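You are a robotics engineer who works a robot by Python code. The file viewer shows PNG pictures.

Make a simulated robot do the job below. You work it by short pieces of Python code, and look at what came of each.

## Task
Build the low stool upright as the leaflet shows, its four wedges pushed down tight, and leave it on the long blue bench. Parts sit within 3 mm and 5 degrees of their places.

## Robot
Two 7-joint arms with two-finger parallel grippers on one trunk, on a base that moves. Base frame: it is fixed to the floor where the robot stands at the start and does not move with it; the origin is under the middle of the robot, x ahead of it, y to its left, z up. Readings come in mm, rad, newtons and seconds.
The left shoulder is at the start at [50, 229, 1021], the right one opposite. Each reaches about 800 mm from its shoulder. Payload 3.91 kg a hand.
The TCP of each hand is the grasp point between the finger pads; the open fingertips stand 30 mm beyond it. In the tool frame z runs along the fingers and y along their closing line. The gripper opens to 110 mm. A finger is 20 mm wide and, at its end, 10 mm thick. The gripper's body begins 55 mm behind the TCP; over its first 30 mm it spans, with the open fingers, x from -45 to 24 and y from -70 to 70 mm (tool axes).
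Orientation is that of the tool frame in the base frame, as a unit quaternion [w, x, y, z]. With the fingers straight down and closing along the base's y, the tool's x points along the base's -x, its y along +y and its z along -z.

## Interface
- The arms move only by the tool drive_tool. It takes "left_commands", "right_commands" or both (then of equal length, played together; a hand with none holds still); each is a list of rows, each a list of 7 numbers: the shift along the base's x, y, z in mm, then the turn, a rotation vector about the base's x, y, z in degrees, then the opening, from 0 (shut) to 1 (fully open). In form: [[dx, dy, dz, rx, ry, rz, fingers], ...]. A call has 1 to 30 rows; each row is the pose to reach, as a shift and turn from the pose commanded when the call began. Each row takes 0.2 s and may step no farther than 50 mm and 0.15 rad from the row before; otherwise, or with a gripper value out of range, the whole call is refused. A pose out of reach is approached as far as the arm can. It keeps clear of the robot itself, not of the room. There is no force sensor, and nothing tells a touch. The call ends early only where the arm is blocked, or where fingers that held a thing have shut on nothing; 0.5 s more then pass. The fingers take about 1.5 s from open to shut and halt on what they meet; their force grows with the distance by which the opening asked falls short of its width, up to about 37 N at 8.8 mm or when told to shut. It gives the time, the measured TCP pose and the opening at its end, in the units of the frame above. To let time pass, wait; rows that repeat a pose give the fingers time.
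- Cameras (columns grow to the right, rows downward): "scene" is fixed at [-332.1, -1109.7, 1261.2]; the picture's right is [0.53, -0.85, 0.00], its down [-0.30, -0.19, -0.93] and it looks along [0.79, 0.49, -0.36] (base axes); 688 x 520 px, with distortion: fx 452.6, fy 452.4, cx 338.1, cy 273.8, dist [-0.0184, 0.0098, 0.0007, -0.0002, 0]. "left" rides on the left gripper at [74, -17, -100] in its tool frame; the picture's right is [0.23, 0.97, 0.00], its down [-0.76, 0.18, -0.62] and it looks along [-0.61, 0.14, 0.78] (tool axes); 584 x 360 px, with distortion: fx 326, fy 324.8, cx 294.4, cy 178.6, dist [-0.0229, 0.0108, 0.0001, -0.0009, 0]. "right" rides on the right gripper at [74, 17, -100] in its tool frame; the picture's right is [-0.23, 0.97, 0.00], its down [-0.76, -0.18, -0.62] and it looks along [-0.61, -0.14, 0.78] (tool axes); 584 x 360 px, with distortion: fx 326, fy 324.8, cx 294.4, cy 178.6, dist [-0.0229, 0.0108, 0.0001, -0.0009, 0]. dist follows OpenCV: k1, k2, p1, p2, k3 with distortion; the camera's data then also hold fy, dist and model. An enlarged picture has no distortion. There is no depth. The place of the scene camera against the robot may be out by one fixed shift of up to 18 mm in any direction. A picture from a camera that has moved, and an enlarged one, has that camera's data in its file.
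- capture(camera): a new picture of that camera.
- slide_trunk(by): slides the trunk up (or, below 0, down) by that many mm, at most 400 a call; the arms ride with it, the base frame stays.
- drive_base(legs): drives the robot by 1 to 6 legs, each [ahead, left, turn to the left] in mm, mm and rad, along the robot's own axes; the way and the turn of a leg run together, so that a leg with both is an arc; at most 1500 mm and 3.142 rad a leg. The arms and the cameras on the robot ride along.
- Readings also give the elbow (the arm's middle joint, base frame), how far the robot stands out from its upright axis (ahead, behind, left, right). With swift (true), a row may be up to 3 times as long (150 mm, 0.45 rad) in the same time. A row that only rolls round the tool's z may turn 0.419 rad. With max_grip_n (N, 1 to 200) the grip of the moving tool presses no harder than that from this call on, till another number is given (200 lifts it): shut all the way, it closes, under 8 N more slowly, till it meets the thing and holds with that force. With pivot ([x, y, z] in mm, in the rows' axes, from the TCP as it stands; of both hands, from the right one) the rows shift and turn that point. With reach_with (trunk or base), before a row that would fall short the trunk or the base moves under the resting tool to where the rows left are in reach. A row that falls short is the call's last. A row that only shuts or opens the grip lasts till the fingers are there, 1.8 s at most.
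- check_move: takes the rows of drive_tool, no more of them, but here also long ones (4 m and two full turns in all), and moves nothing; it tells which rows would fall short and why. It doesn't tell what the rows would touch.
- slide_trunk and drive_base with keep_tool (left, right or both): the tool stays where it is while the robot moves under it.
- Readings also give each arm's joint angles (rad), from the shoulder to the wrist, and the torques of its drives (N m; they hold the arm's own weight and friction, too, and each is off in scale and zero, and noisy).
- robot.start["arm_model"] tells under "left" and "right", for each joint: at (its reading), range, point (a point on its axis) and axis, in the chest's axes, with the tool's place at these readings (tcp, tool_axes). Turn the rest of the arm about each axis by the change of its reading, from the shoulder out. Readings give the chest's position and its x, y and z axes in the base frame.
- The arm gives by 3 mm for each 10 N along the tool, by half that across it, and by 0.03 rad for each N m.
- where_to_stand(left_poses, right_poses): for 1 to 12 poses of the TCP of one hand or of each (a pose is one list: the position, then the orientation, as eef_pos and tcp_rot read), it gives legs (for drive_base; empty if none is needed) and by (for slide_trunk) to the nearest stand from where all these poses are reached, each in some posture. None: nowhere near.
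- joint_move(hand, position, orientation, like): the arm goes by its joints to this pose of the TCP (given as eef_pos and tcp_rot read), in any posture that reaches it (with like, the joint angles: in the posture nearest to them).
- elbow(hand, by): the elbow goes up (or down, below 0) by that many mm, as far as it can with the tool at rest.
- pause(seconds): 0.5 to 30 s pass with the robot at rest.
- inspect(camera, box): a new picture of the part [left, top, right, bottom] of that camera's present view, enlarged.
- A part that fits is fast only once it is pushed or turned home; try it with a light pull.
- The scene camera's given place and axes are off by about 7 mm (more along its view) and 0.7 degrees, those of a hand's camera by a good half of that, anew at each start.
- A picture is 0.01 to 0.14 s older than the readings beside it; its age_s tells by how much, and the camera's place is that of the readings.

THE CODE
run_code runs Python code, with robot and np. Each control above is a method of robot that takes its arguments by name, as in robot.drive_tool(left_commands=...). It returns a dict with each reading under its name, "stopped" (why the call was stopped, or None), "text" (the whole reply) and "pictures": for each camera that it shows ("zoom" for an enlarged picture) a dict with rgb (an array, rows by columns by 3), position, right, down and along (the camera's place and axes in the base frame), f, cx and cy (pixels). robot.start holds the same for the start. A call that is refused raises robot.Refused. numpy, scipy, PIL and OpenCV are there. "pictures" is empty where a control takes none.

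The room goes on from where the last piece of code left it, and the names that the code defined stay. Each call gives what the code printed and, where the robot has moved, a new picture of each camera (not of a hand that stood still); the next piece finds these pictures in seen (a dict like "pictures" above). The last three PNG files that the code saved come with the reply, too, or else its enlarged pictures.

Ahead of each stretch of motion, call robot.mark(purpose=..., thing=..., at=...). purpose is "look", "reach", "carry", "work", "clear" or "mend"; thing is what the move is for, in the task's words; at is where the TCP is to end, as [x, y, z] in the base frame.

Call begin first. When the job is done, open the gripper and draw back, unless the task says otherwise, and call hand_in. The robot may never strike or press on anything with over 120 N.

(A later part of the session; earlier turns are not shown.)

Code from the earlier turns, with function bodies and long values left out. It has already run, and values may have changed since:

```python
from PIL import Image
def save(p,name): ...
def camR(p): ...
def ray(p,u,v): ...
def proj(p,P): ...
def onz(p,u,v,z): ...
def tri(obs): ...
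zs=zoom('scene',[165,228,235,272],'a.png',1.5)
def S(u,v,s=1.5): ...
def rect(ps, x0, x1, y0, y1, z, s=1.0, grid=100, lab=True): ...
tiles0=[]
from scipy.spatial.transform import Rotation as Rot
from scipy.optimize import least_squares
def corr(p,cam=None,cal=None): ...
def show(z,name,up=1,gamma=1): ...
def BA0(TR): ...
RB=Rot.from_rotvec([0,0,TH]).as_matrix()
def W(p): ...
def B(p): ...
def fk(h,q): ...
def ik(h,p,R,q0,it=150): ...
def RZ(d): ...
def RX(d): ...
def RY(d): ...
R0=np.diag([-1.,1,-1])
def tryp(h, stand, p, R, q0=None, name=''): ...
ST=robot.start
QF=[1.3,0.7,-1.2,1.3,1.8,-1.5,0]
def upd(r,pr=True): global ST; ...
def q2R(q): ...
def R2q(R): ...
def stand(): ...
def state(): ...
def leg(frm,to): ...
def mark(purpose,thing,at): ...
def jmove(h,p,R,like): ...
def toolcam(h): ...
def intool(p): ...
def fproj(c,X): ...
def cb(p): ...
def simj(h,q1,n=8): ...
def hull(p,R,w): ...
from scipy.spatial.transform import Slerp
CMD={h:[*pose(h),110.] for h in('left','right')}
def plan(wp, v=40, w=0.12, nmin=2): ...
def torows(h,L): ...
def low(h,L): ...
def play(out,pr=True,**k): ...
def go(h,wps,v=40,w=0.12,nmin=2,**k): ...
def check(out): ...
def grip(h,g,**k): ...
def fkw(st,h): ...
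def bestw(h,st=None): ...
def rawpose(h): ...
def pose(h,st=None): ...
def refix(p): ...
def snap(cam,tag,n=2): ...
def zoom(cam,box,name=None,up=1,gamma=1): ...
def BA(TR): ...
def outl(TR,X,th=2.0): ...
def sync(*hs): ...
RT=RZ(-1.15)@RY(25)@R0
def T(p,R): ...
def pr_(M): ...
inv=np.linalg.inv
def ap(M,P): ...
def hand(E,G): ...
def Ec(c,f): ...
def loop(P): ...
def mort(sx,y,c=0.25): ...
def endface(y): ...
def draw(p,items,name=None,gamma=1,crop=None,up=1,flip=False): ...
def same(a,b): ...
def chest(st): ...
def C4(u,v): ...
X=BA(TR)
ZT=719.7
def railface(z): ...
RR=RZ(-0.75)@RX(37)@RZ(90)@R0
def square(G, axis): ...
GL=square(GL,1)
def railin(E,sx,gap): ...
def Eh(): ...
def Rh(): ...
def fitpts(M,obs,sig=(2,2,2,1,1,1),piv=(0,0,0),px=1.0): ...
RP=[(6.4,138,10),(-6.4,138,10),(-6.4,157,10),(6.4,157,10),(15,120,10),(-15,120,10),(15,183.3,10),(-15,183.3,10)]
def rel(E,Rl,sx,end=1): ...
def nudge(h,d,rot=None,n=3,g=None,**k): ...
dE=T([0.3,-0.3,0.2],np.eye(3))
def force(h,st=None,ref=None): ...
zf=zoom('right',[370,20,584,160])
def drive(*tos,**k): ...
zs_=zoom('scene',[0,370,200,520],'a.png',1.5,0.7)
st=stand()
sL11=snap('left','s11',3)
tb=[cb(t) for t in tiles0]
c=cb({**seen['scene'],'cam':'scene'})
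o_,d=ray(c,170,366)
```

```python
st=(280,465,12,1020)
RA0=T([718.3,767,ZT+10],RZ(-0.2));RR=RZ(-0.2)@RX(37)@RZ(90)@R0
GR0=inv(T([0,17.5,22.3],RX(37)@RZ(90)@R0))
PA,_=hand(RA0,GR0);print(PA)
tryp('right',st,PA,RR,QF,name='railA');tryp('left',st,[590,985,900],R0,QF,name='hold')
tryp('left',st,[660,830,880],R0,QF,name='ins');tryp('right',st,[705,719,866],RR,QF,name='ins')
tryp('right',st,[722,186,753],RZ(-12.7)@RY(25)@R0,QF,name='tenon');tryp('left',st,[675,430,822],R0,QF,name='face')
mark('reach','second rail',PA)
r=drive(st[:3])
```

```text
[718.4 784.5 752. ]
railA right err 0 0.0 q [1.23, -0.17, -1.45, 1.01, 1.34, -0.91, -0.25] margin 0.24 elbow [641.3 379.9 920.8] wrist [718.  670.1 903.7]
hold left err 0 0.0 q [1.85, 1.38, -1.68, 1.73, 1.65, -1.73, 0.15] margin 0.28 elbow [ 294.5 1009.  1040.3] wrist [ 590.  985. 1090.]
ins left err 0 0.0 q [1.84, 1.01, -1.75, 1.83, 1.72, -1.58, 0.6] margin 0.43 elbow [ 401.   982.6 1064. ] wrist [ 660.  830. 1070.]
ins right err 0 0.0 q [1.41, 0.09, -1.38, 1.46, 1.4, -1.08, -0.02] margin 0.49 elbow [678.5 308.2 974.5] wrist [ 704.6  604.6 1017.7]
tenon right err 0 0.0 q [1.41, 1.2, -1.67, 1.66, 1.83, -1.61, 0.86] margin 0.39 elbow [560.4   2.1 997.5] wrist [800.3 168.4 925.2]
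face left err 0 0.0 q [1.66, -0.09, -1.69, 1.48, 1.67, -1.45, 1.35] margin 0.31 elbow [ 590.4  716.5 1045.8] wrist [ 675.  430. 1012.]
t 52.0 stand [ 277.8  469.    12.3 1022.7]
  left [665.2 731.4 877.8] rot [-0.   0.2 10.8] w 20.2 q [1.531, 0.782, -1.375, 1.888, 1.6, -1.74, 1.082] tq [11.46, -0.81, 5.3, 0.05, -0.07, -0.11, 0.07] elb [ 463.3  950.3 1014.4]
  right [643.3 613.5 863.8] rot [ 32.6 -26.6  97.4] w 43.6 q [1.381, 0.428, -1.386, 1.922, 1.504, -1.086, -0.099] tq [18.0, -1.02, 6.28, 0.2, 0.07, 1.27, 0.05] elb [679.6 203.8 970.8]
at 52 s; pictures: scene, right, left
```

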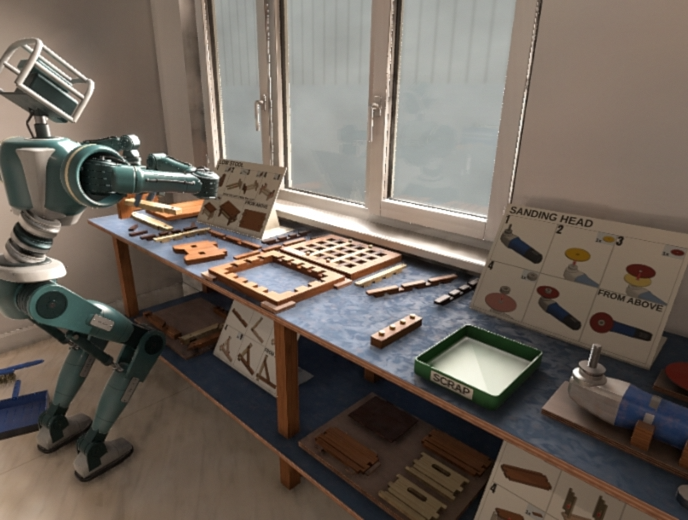

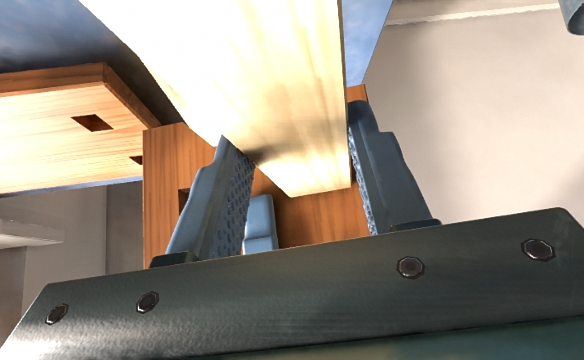

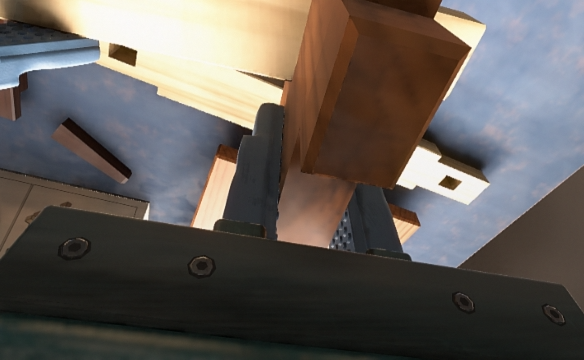

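```python
sL12=snap('left','s12',3);sR12=snap('right','s12',2);zW3=zoom('left',[40,112,146,190],'c.png',1.5,0.7)
Image.fromarray(rect([cb(sL12)],660,900,500,1000,ZT+20,2.5,grid=50)).save('a.png')
mark('clear','first rail',CMD['right'][0]+[0,0,50])
r=grip('right',60,pr=False)
r=go('right',[(CMD['right'][0]+[3,-8,55],None,64)],v=25)
sR13=snap('right','s13',2)
draw(sR13,[(Eh(),endface(-10)),(railin(Eh(),-1,0),railface(10))],'b.png',1.0);
```

```text
NOTE ["right joints allow a turn about the tool's z of: [3.142, -2.793]"]
  off right [ 3.26 -0.36 -2.83] [-0.28  0.06 -0.11]
NOTE ["right joints allow a turn about the tool's z of: [3.142, -2.793]"]
t 53.9 stand [ 277.9  469.4   12.4 1022.7]
  left [665.6 731.8 876.7] rot [ 0.4  0.1 10.8] w 20.2 q [1.532, 0.78, -1.379, 1.89, 1.593, -1.742, 1.086] tq [11.47, -0.34, 6.05, 0.06, 0.23, 0.04, 0.0] elb [ 466.6  947.5 1017.6]
  right [645.7 605.7 918.9] rot [ 32.7 -26.5  97.3] w 63.3 q [1.466, 0.436, -1.297, 1.922, 1.618, -1.176, -0.089] tq [18.03, -1.19, 5.4, -0.86, 0.06, 0.72, 0.06] elb [679.7 203.7 999.9]
  off right [ 1.53 -0.43 -3.14] [-0.37  0.24  0.04]
at 54 s; pictures: scene, right, c.png, a.png, b.png
```

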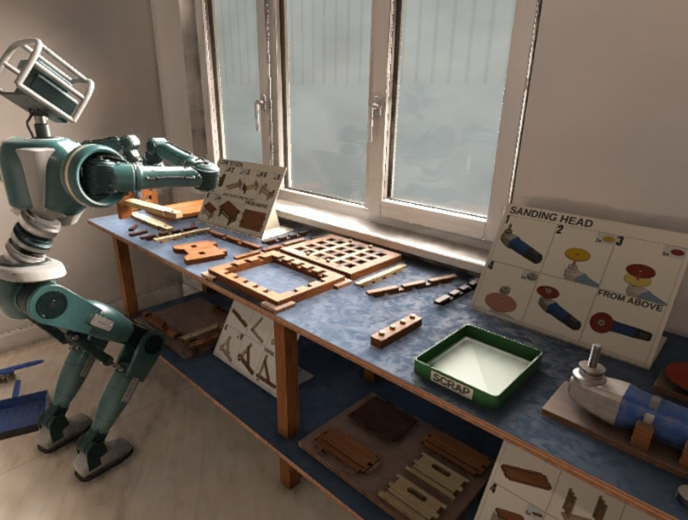

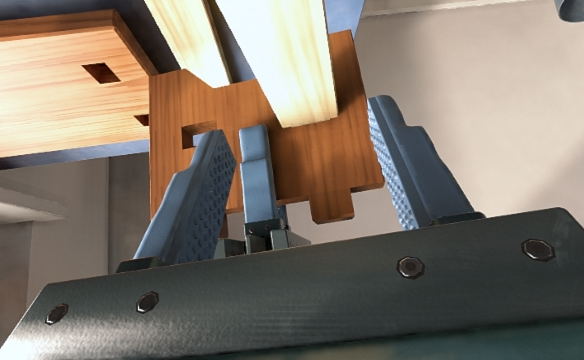

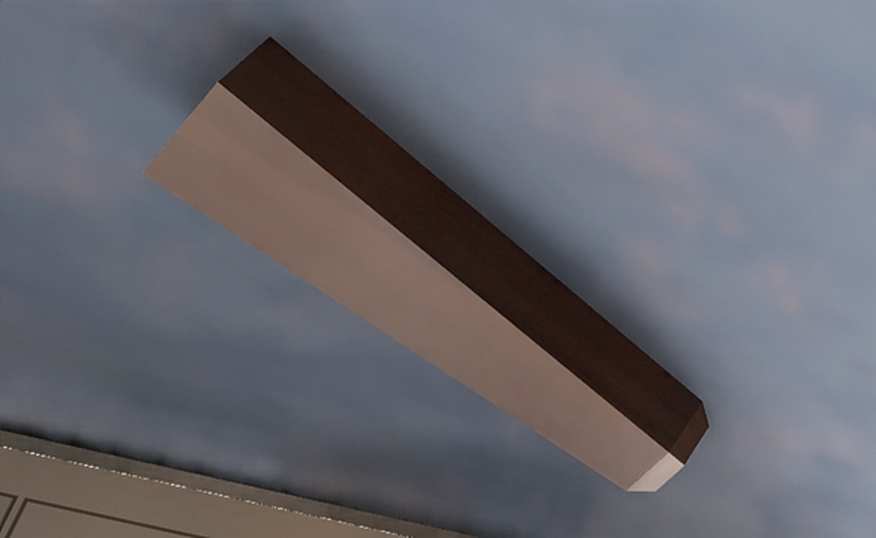

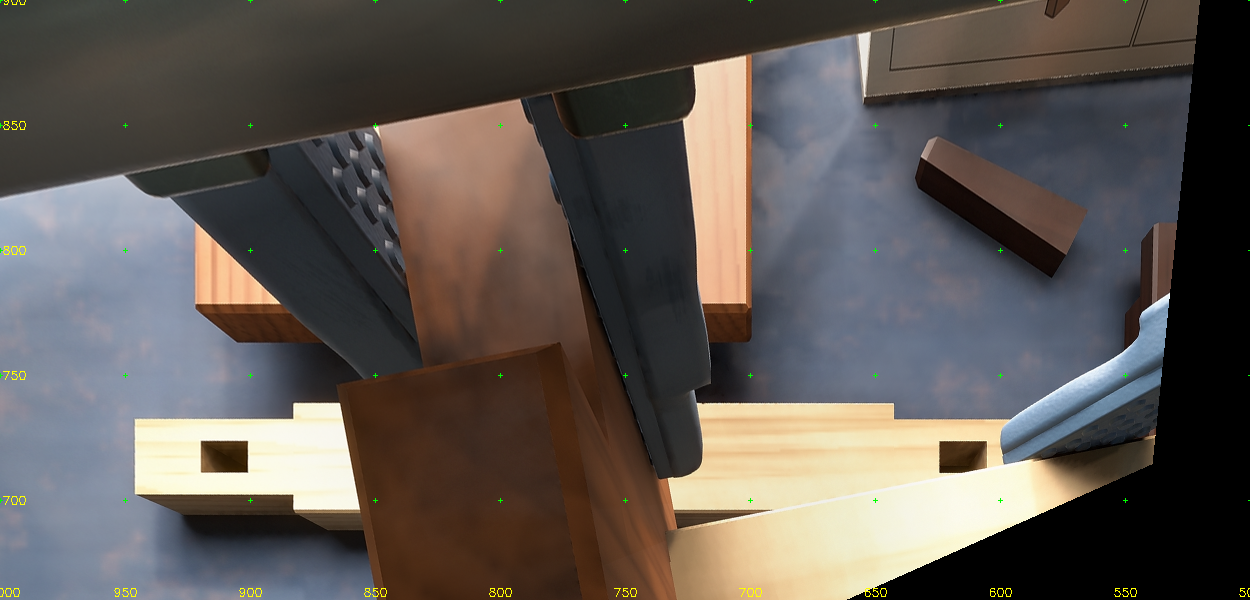

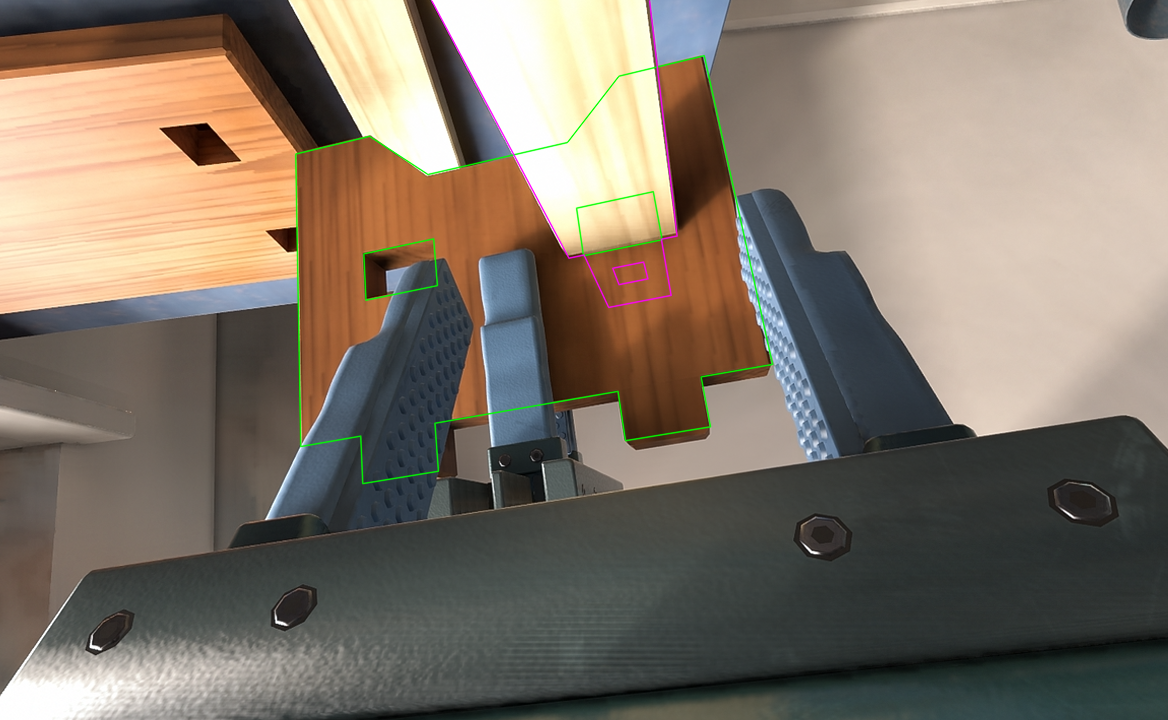

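```python
from scipy.spatial import cKDTree
def boxpts(lo,hi,s=5):
    ax=[np.linspace(a,b,max(2,int(np.ceil((b-a)/s))+1)) for a,b in zip(lo,hi)];G=np.stack(np.meshgrid(*ax,indexing='ij'),-1).reshape(-1,3)
    return G[(np.isclose(G,lo)|np.isclose(G,hi)).any(1)]
def cylpts(r,z0,z1): return np.array([[r*np.cos(t),r*np.sin(t),z] for t in np.linspace(0,2*np.pi,30) for z in np.arange(z0,z1+1,8)])
def gripts(h,g):
    t=toolcam(h);cam=boxpts((-15,-15,-30),(15,15,0))@camR(t)+t['position']
    F=np.vstack([boxpts((-10,g/2,2),(10,g/2+10,30),3),boxpts((-10,g/2,-35),(10,g/2+15,2),4),boxpts((-12,g/2,-60),(12,g/2+16,-35))])
    return np.vstack([F,F*[1,-1,1],boxpts((-24,-65,-100),(24,65,-55),8),cylpts(42,-150,-100),cylpts(52,-240,-150),cam])
ENDP=np.vstack([boxpts((-90,-10,0),(90,10,130)),boxpts((35,-10,130),(65,10,150)),boxpts((-65,-10,130),(-35,10,150))])
RAILP=np.vstack([boxpts((-22,-120,-10),(22,120,10)),boxpts((-15,-185,-10),(15,185,10))])
def dist(A,Bp): return cKDTree(A).query(Bp)[0].min()
RA0=T([717.4,762.7,ZT+10],np.eye(3));PA,RR=hand(RA0,GR0)
pl0=CMD['left'][0];pr0=CMD['right'][0];off=pose('right')[0]-pr0;CMD['right'][0]=pr0+[1.5,-0.4,-3.0];pr0=CMD['right'][0]
pre=PA-RR[:,2]*50
o=plan({'left':[([625,840,880],RZ(4)@RX(-1)@R0,0),([585,985,890],RX(-2)@R0,0)],'right':[([700,665,912],RZ(3)@RR,64),(pre,RR,64)]})
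check(o)
SUB=np.vstack([ENDP,ap(railin(np.eye(4),-1,0),RAILP)])
print(np.array([dist(ap(T(*a[:2])@GL,SUB),ap(T(*b[:2]),gripts('right',b[2]))) for a,b in zip(o['left'],o['right'])]))
```

```text
every row is in reach
left 9 rows; lowest finger, body above bench [127.3 212.1]
right 9 rows; lowest finger, body above bench [42.3 92.4]
[38.5 36.3 35.3 50.4 63.8 71.1 75.5 85.  89.8]
at 54 s; pictures: scene
```

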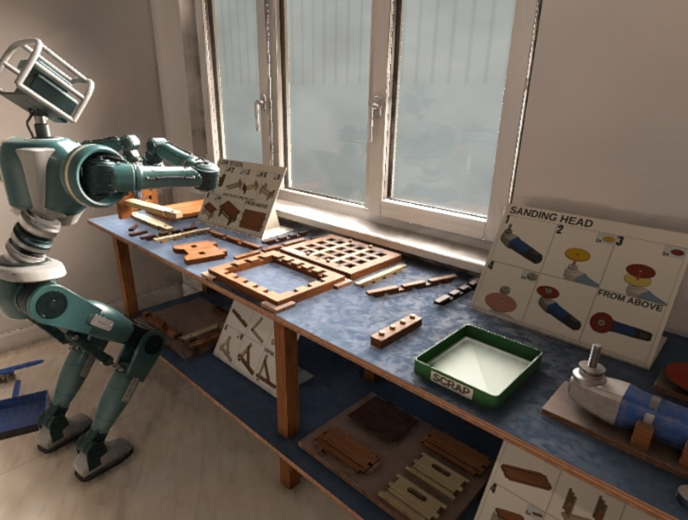

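```python
o=plan({'left':[([625,840,880],RZ(4)@RX(-1)@R0,0),([585,985,890],RX(-2)@R0,0)],'right':[([700,665,912],RZ(3)@RR,60),(pre,RR,53)]},v=30)
mark('reach','second rail',PA)
r=play(o)
sR14=snap('right','s14',2);sL14=snap('left','s14',3)
draw(sR14,[(RA0,railface(10))],'a.png',1.0);show(sL14,'b.png',0.7,0.7)
```

```text
NOTE ["left joints allow a turn about the tool's z of: [3.142, -2.793]", "right joints allow a turn about the tool's z of: [3.491, -2.793]"]
t 57.2 stand [ 277.9  469.3   12.4 1022.8]
  left [583.5 984.2 890.1] rot [-2.   0.2 -0. ] w 20.2 q [1.48, 1.389, -1.285, 1.738, 1.623, -1.765, 0.143] tq [7.76, 1.59, 6.32, -0.5, 0.42, -0.05, -0.02] elb [ 288.7 1012.9 1022.7]
  right [717.8 750.7 791.3] rot [ 29.  -28.4  86.5] w 53.8 q [1.316, -0.021, -1.473, 1.232, 1.391, -0.948, -0.148] tq [20.56, -2.2, 5.21, 0.53, 0.03, 0.75, 0.04] elb [662.6 345.3 947.2]
  off left [-1.51 -0.8   0.08] [-0.    0.17 -0.01]
  off right [ 0.4   0.58 -0.6 ] [-0.38  0.39  0.02]
at 57 s; pictures: scene, right, left, a.png, b.png
```

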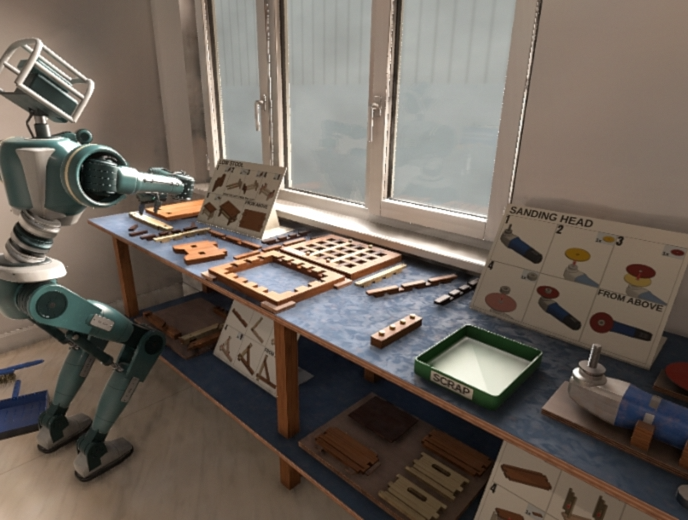

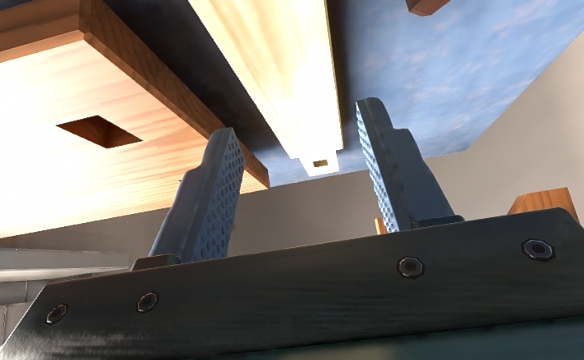

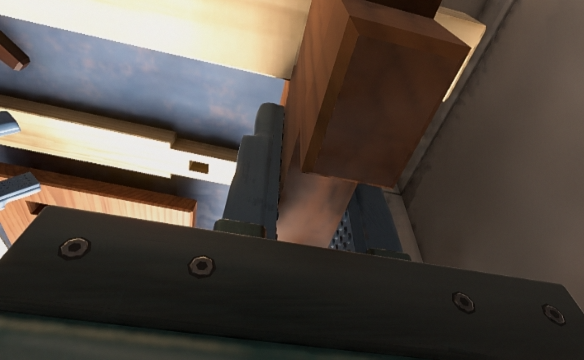

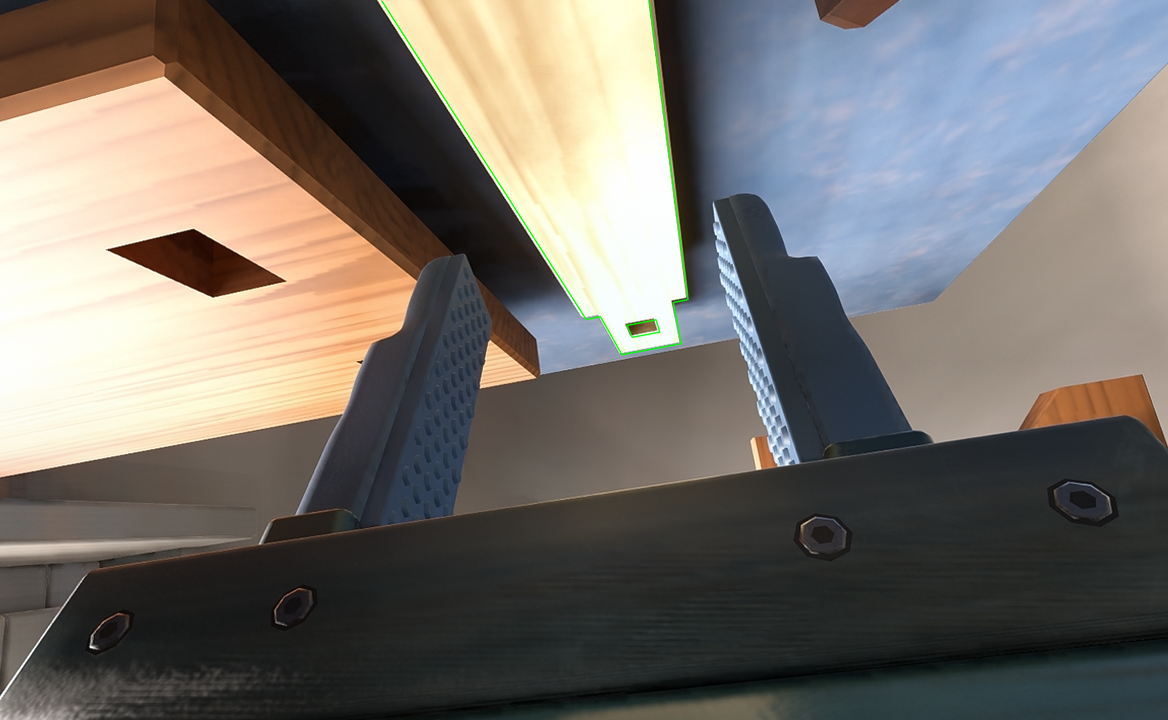

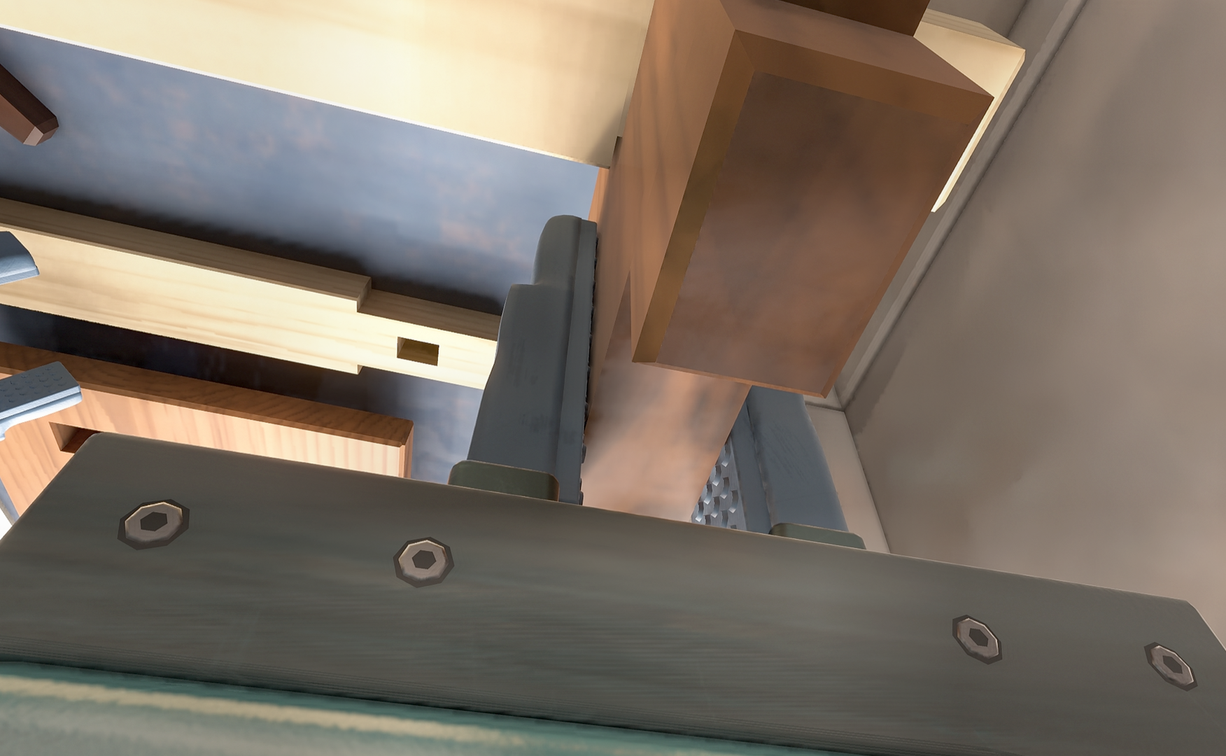

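```python
zU=zoom('left',[70,165,205,205],'a.png',2,0.4)
r=go('right',[(PA+[0,0,0.4],RR,53)],v=25,pr=False)
r=grip('right',0)
sR15=snap('right','s15',2);show(sR15,'b.png',1,0.5)
GR=square(inv(T(*pose('right')))@RA0,0)
zr=zoom('right',[278,175,376,235]);draw(zr,[(Rh(),railface(10))],'c.png',1.3,up=2);
```

```text
NOTE ["right joints allow a turn about the tool's z of: [3.316, -2.793]"]
  off right [ 0.6  -0.16 -0.39] [-0.36  0.35  0.12]
NOTE ["right joints allow a turn about the tool's z of: [3.316, -2.793]"]
t 59.4 stand [ 277.9  469.3   12.4 1022.8]
  left [583.4 984.3 889.9] rot [-2.   0.2 -0. ] w 20.2 q [1.48, 1.389, -1.285, 1.738, 1.623, -1.765, 0.143] tq [8.1, 1.03, 6.24, 0.13, 0.38, -0.11, 0.03] elb [ 288.7 1012.9 1022.7]
  right [718.4 779.8 752.6] rot [ 28.9 -28.4  86.6] w 43.7 q [1.25, -0.143, -1.487, 1.033, 1.381, -0.894, -0.243] tq [20.11, -2.91, 4.43, 0.5, 0.07, 0.87, 0.05] elb [645.9 377.  929. ]
  off right [ 0.99 -0.36  0.23] [-0.45  0.29  0.09]
at 59 s; pictures: scene, right, a.png, b.png, c.png
```

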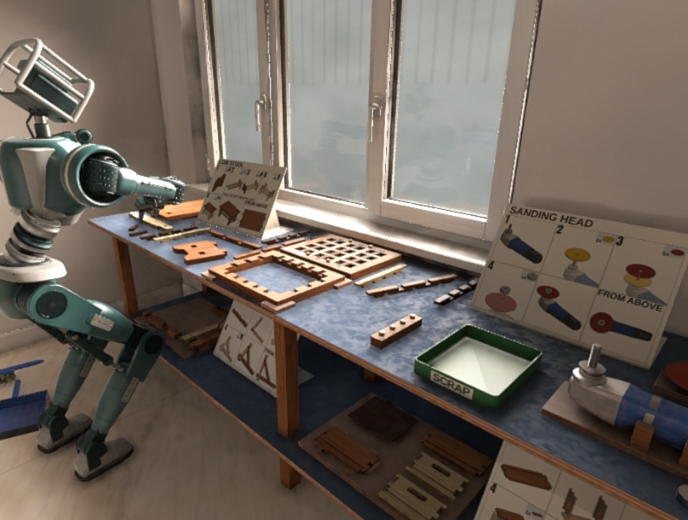

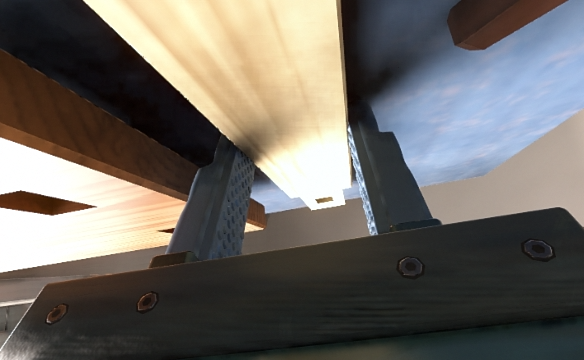

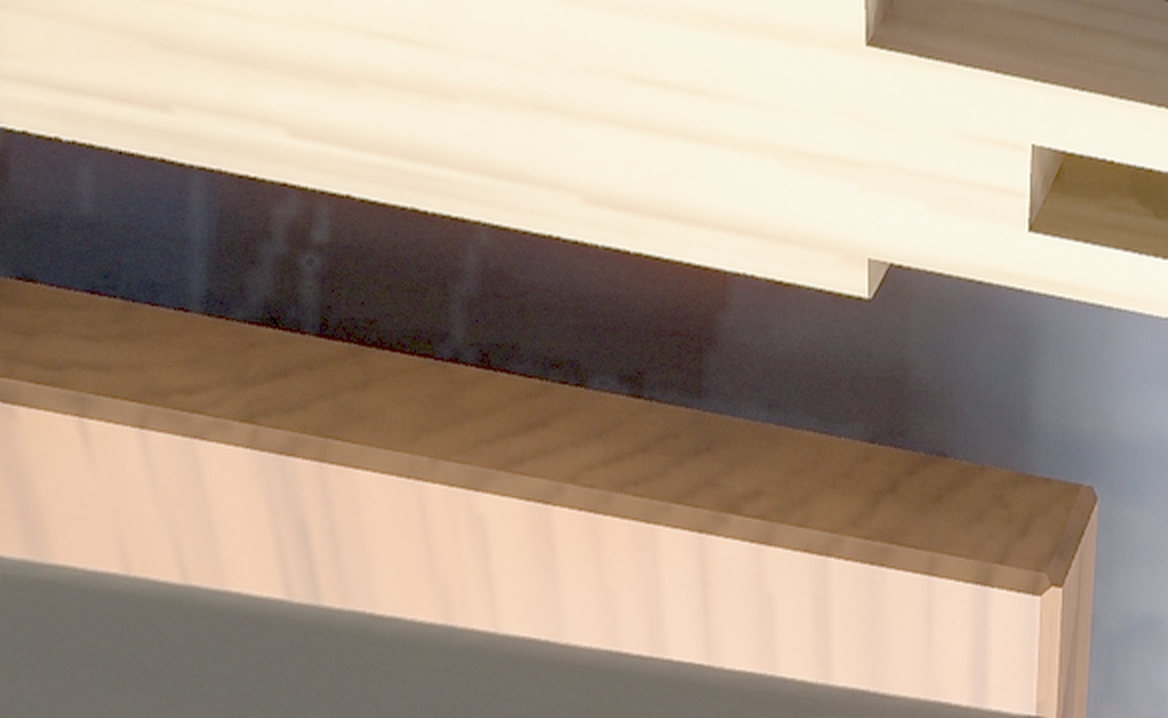

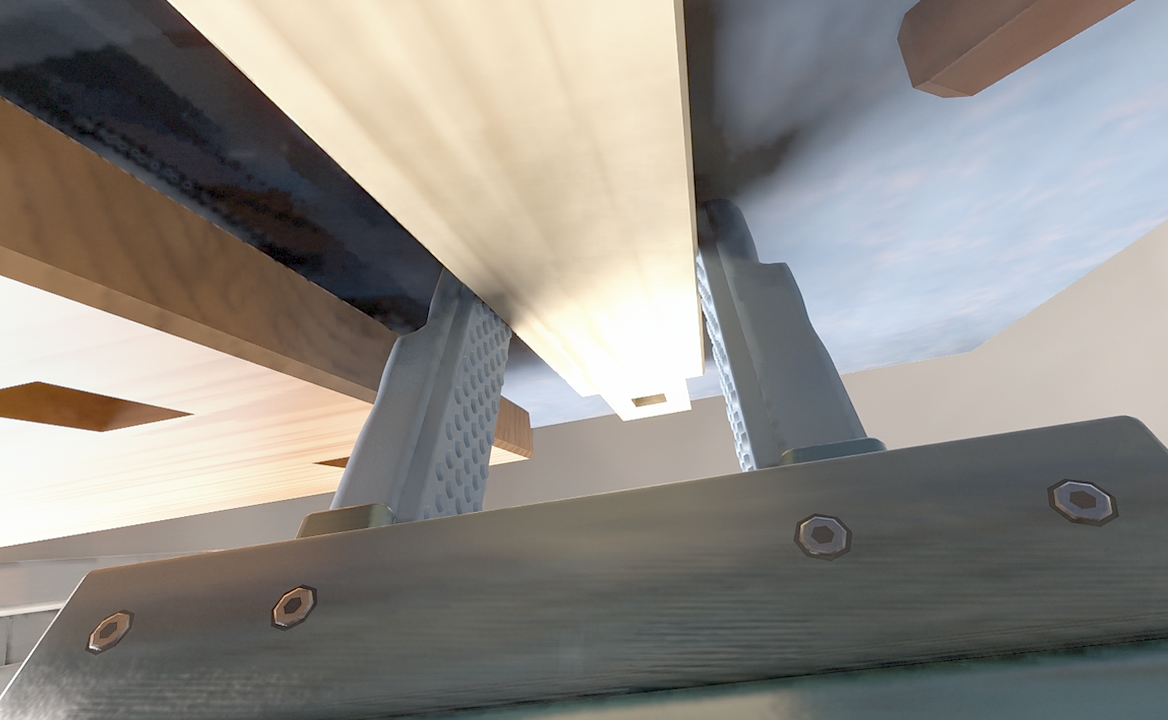

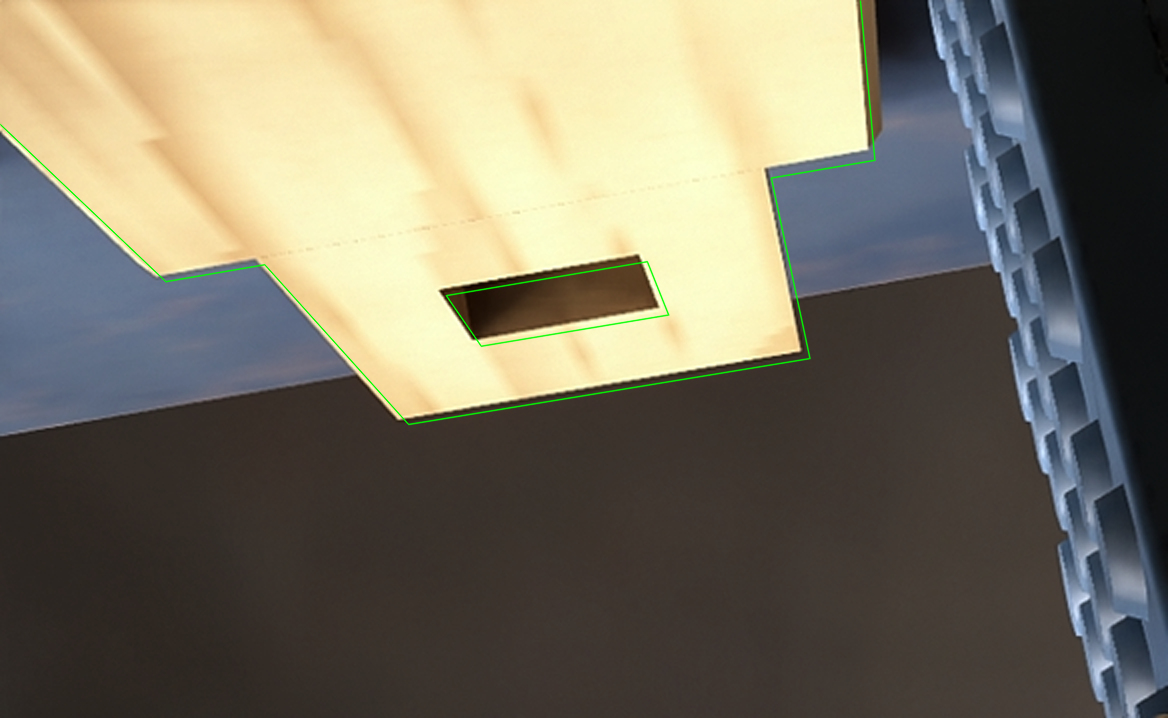

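```python
M=fitpts(Rh(),[(zr,RP,[S(*x,2) for x in[(439,290),(639,254),(659,307),(472,340),(257,259),(765,169),(397,420),(801,351)]])],sig=(.3,1,.4,.5,.4,.5),piv=(0,30,0))
GR=inv(T(*pose('right')))@M
EH=T([660,830,ZT+55],np.eye(3))
pL,RL=hand(EH,GL);RL=RX(-0.5)@RL;pR,RRn=hand(railin(EH,1,65.3+8),GR)
pl0=CMD['left'][0];pr0=CMD['right'][0]
o=plan({'left':[(pl0+[4,-2,0],RX(-2)@R0,0),([650,895,880],RX(-1)@RL,0),(pL+[1,0.8,0],RL,0)],'right':[(pr0+[-3,-14,50],None,0),(pR+[2,25,-6],RRn,0),(pR-[0.6,0,-0.3],RX(0.3)@RY(-0.2)@RRn,0)]},v=30)
check(o)
print(np.array([dist(np.vstack([ap(T(*a[:2])@GL,SUB),ap(T(*a[:2]),gripts('left',20))]),np.vstack([ap(T(*b[:2]),gripts('right',44)),ap(T(*b[:2])@GR,RAILP)])) for a,b in zip(o['left'],o['right'])]))
mark('carry','second rail',pR)
r=play(o)
rel(Eh(),Rh(),1)
zr=zoom('right',[278,175,376,235]);draw(zr,[(Eh(),endface(-10)),(Rh(),railface(10))],'b.png',0.7,up=2)
sR16=snap('right','s16',2);draw(sR16,[(Eh(),endface(-10)),(Rh(),railface(10)),(railin(Eh(),-1,0),railface(10))],'a.png',0.8);
```

```text
fit [-0.09 -0.66 -0.15 -0.11 -0.33 -0.27] rms px 0.34389446983380473
every row is in reach
left 10 rows; lowest finger, body above bench [126.6 211.1]
right 10 rows; lowest finger, body above bench [14.4 64.5]
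[51.9 41.  42.4 46.5 50.7 37.1 34.8 31.3 17.   8.7]
NOTE ["left joints allow a turn about the tool's z of: [3.491, -2.269]", "right joints allow a turn about the tool's z of: [3.491, -2.967]"]
t 61.8 stand [ 277.9  469.4   12.4 1021.2]
  left [661.5 829.5 877.9] rot [-0.6  0.1 -0. ] w 20.2 q [1.501, 0.995, -1.333, 1.819, 1.587, -1.749, 0.609] tq [10.68, 0.11, 6.38, 0.26, 0.4, -0.06, -0.06] elb [ 411.2  984.8 1009. ]
  right [705.5 644.6 864.3] rot [ 29.1 -28.3  86.7] w 43.7 q [1.424, 0.337, -1.41, 1.703, 1.464, -1.059, -0.016] tq [20.45, -1.3, 6.26, -0.04, 0.01, 1.0, 0.03] elb [686.7 233.  980.2]
  off left [ 1.03 -1.27  1.43] [-0.09  0.02 -0.04]
  off right [0.82 0.1  1.27] [-0.3  0.3 -0.1]
tip vs mortise [-1.54 -7.02 -0.01] angles [ 0.6   0.08 -0.06]
at 62 s; pictures: scene, right, left, b.png, a.png
```

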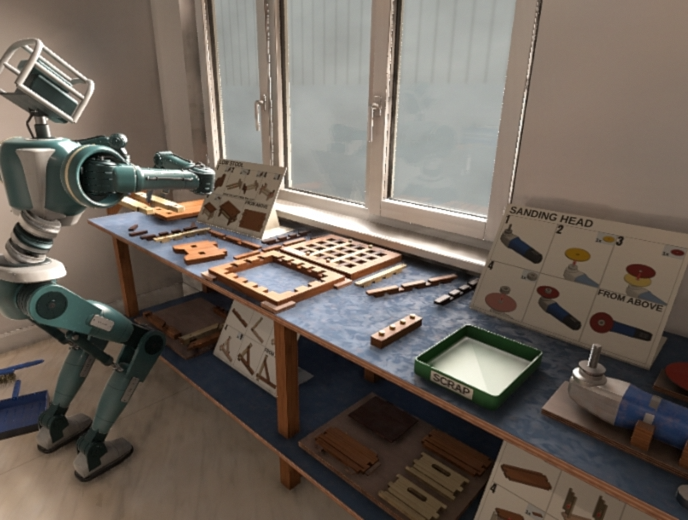

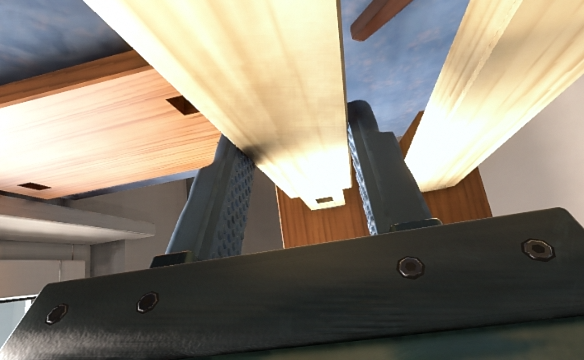

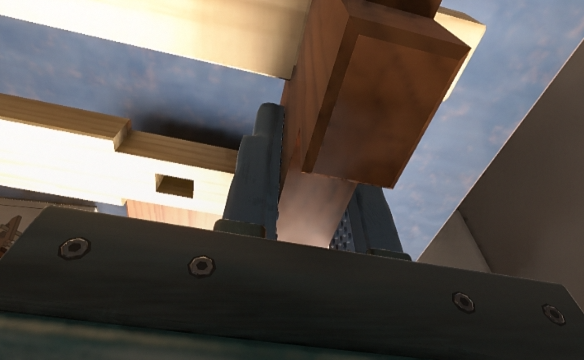

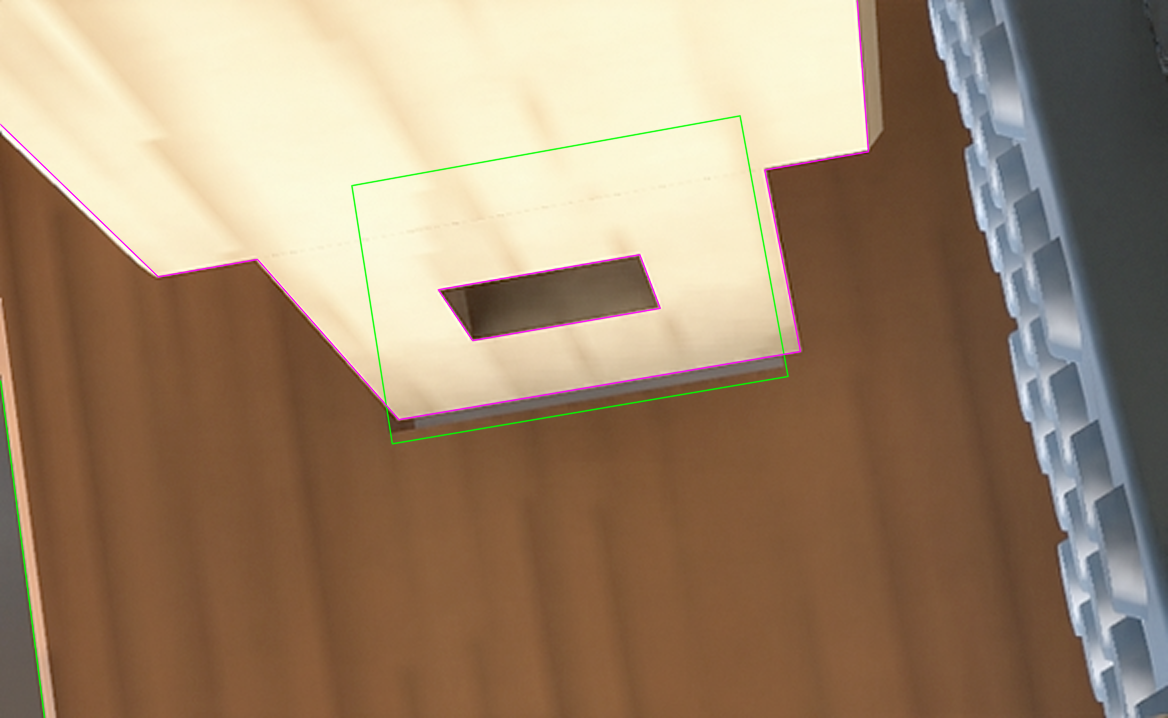

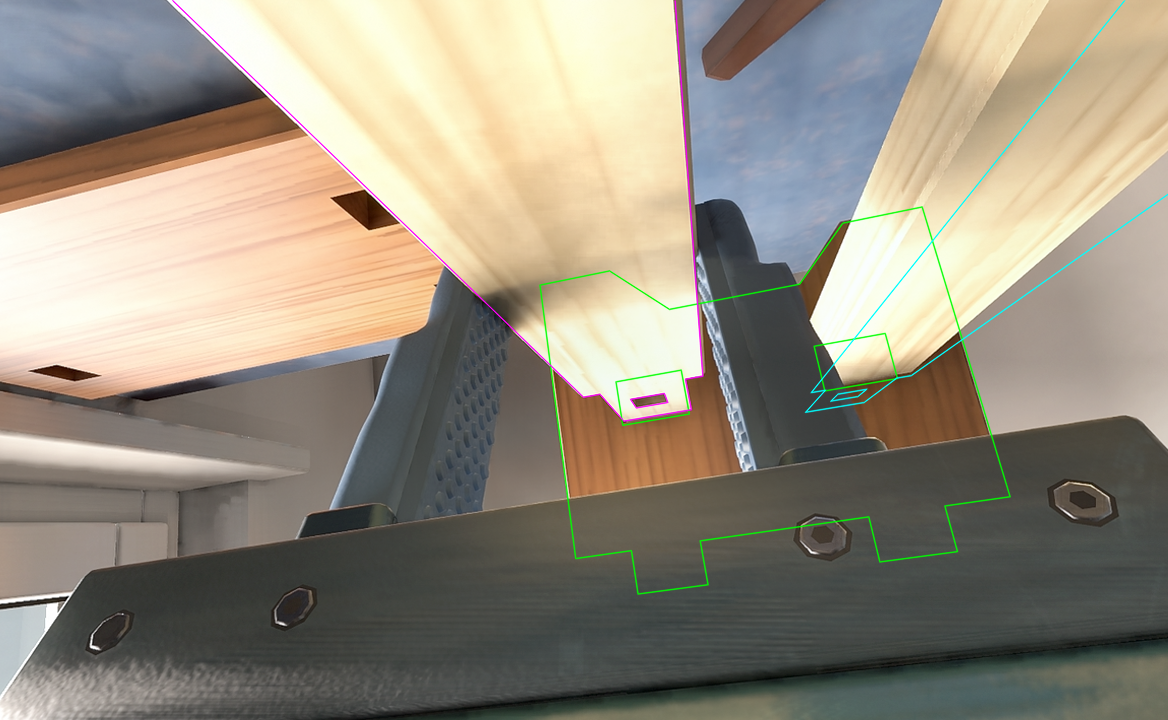

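```python
dE=T([0,0,-0.75],np.eye(3))
mark('work','second rail',CMD['right'][0]+[1.5,72,-0.7])
r=nudge('right',[1.5,6.8,-0.5],rot=[-0.15,0,0],pr=False);rel(dE@Eh(),Rh(),1)
e=ap(inv(dE@Eh())@Rh(),[0,185.3,0])-[45,-10,65];ref=ST
if abs(e[0])<1.1 and abs(e[2])<1.1:
    p0=CMD['right'][0]-np.array([e[0],0,e[2]])*0.7
    r=go('right',[(p0+[0,3,0],None,0),(p0+[0,14,-0.1],None,0)],v=5,pr=False)
    rel(dE@Eh(),Rh(),1);F=force('left',ref=ref);print(F,force('right',ref=ref))
    if abs(F[1])<5:
        e=ap(inv(dE@Eh())@Rh(),[0,185.3,0])-[45,-10,65]
        r=go('right',[(CMD['right'][0]+[0,65-e[1]+3,-0.4],None,0)],v=10)
        rel(dE@Eh(),Rh(),1);print(force('left',ref=ref),force('right',ref=ref))
zr=zoom('right',[255,150,385,230]);draw(zr,[(dE@Eh(),endface(-10)),(Rh(),railface(10))],'b.png',0.7,up=1.5)
sl_=snap('left','i3',2);draw(sl_,[(Rh(),railface(10)),(railin(Eh(),-1,0),railface(10))],'a.png',1);
```

```text
NOTE ["right joints allow a turn about the tool's z of: [3.491, -2.967]"]
  off right [ 0.64 -1.13  1.43] [-0.09  0.33 -0.13]
tip vs mortise [-0.11 -2.47  0.79] angles [ 0.71  0.06 -0.19]
NOTE ["right joints allow a turn about the tool's z of: [3.491, -2.967]"]
  off right [ 0.74 -0.94 -0.38] [-0.07  0.21 -0.21]
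tip vs mortise [ 0.29 11.76 -1.35] angles [ 0.73 -0.06 -0.27]
[ 1.6 -1.5  0.2] [-1.5 -1.  -1.5]
NOTE ["right joints allow a turn about the tool's z of: [3.316, -2.967]"]
t 65.9 stand [ 277.9  469.3   12.4 1021.2]
  left [661.5 831.9 876.5] rot [-0.1  0.4  0.5] w 20.2 q [1.501, 0.995, -1.337, 1.815, 1.581, -1.754, 0.613] tq [12.41, -2.65, 7.3, 0.84, 1.27, 0.43, -0.17] elb [ 409.9  983.3 1014.5]
  right [707.8 720.4 862. ] rot [ 29.  -27.9  87.1] w 43.7 q [1.431, 0.087, -1.412, 1.428, 1.452, -1.061, -0.054] tq [20.0, -2.95, 5.08, -0.04, -0.04, 1.09, 0.12] elb [675.3 310.7 981.8]
  off right [ 1.5  -1.08  0.5 ] [-0.46  0.4   0.29]
tip vs mortise [ 0.15 65.6  -0.67] angles [-0.21 -0.11 -0.18]
[ 2.2 -5.9  3.5] [-1.   4.2 -3.6]
at 66 s; pictures: scene, right, b.png, a.png
```

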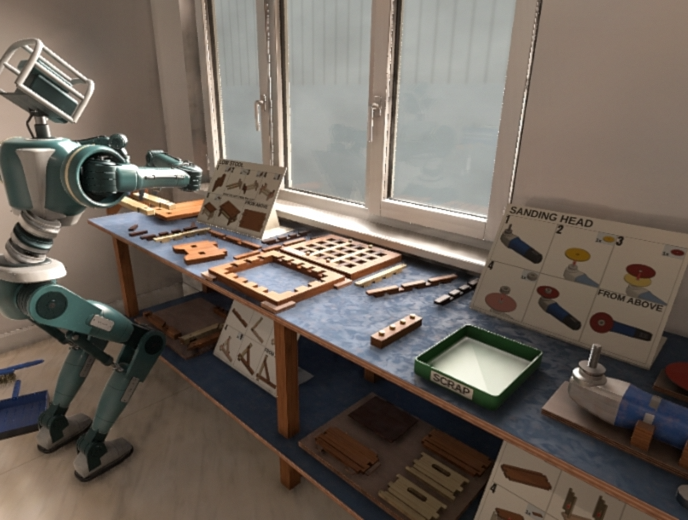

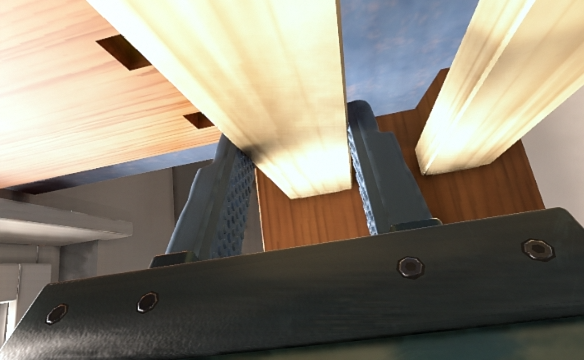

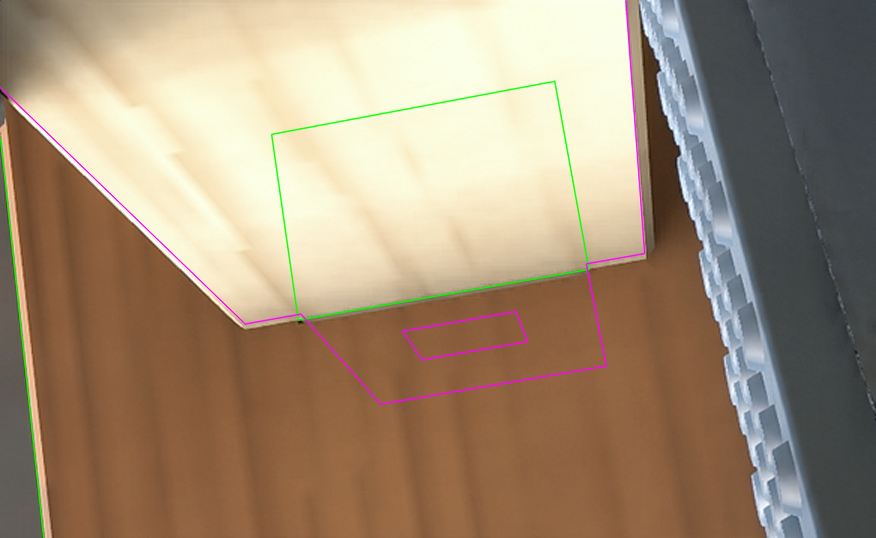

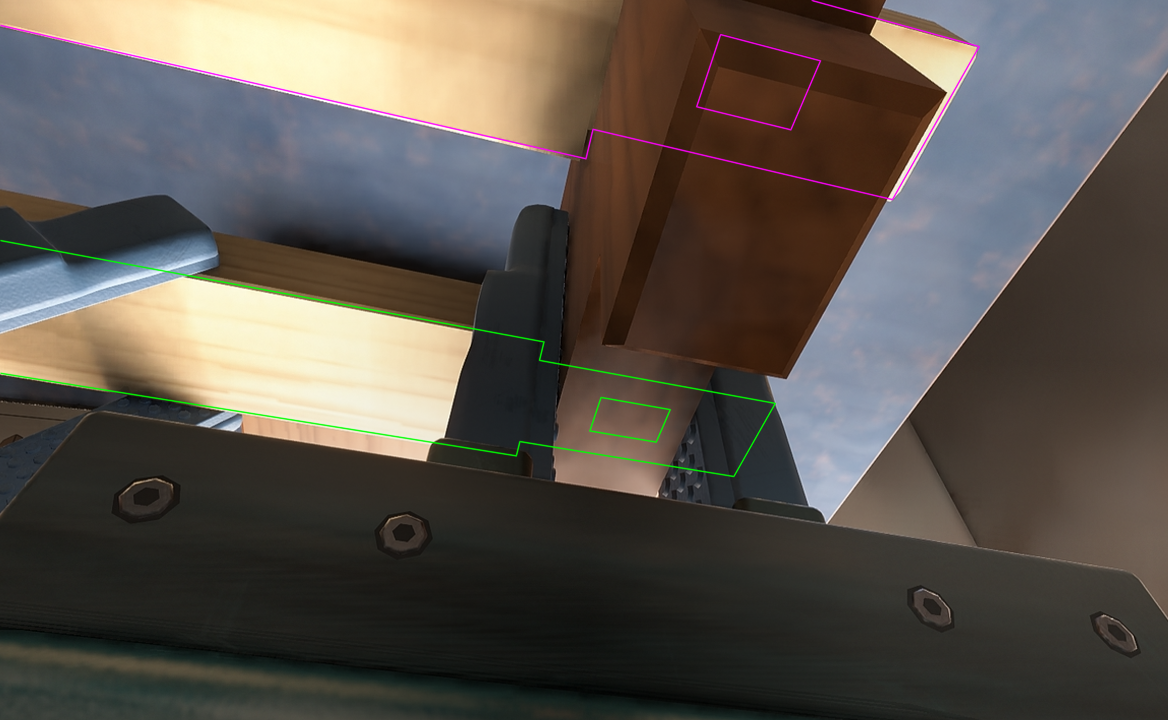

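```python
Xb=B(X)
mod=np.array([(-89.3,0),(-55,0),(-30,25),(30,25),(55,0),(-89.3,130),(89.3,130),(-29.75,54.75),(-29.75,75.25),(-60.25,75.25),(-60.25,54.75),(60.25,54.75),(60.25,75.25),(29.75,75.25),(29.75,54.75)])
def lying(v): return T([v[0],v[1],ZT+10],RZ(v[2])@RY(90)@RZ(90))
s=least_squares(lambda v:(ap(lying(v),np.c_[mod[:,0],np.full(15,10),mod[:,1]])-Xb[:15])[:,:2].ravel(),[590,260,-12]);print(s.x,np.abs(s.fun).max())
EA=lying(s.x)
EB_=T(np.array([706.8,-462.45,ZT+10])-(RZ(-1.15)@RY(90)@RZ(90))[:,2]*130,RZ(-1.15)@RY(90)@RZ(90))
GT=inv(T([731.4,-412.9,ZT+34],RT))@EB_@T([100,0,0],np.eye(3))     # same grip, on the other tenon
PT2,RT2=hand(EA,GT);print(PT2)
# the stool leaflet as an obstacle
zlf=dict(position=np.array([-332.1,-1109.7,1261.2]),right=zs['right'],down=zs['down'],along=zs['along'],f=2445.2,cx=848.4,cy=671.6,cam='scene');c=cb(zlf)
b0=onz(c,82,388,ZT);b1=onz(c,437,486,ZT);u=(b1-b0)/np.linalg.norm(b1-b0)
def onplane(c,uu,vv,P,n): o_,d=ray(c,uu,vv);return o_+d*((P-o_)@n)/(d@n)
t0=onplane(c,203,44,b0,u);t1=onplane(c,571,95,b1,u);print(b0,b1,t0,t1)
LEAF=np.array([(b0+(b1-b0)*i)*(1-j)+(t0+(t1-t0)*i)*j for i in np.linspace(0,1,50) for j in np.linspace(0,1,35)])
SUB=np.vstack([ENDP,ap(railin(np.eye(4),-1,0),RAILP),ap(railin(np.eye(4),1,0),RAILP)])
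mark('clear','second rail',CMD['right'][0]+[0,-20,55])
r=play({'right':[(CMD['right'][0]+[0,-1.5,0],CMD['right'][1],0),(CMD['right'][0]+[0,-2,0],CMD['right'][1],58),(CMD['right'][0]+[0,-2,0],CMD['right'][1],58)]},pr=False)
pr0=CMD['right'][0];sl=Slerp([0,1],Rot.from_matrix([CMD['right'][1],RT2]))
o=plan({'right':[(pr0+[0,-20,45],None,58),([715,480,925],sl(0.3).as_matrix(),56),([745,230,860],sl(0.88).as_matrix(),52),(PT2-RT2[:,2]*50,RT2,50)]},w=0.125)
check(o);S_=np.vstack([ap(Eh(),SUB),LEAF])
print(np.array([dist(S_,ap(T(*b[:2]),gripts('right',b[2]))) for b in o['right']]))
```

```text
[590.2 262.7 -12.6] 1.675690896839626
[729.2 180.4 753.7]
[885.4 665.4 719.7] [928.9 244.  719.7] [1034.4  680.8  984. ] [1077.6  259.3  983.9]
NOTE ["right joints allow a turn about the tool's z of: [3.316, -2.967]"]
  off right [ 1.94 -0.34 -0.5 ] [-0.2   0.01  0.3 ]
every row is in reach
right 20 rows; lowest finger, body above bench [ 47.9 119. ]
[  6.7  26.3  31.3  34.5  36.6  39.3  43.4  56.   66.5  81.9 100.7 121.2 142.9 165.8 190.4 216.5 208.9 194.  174.5 164.7]
at 67 s; pictures: scene, right
```

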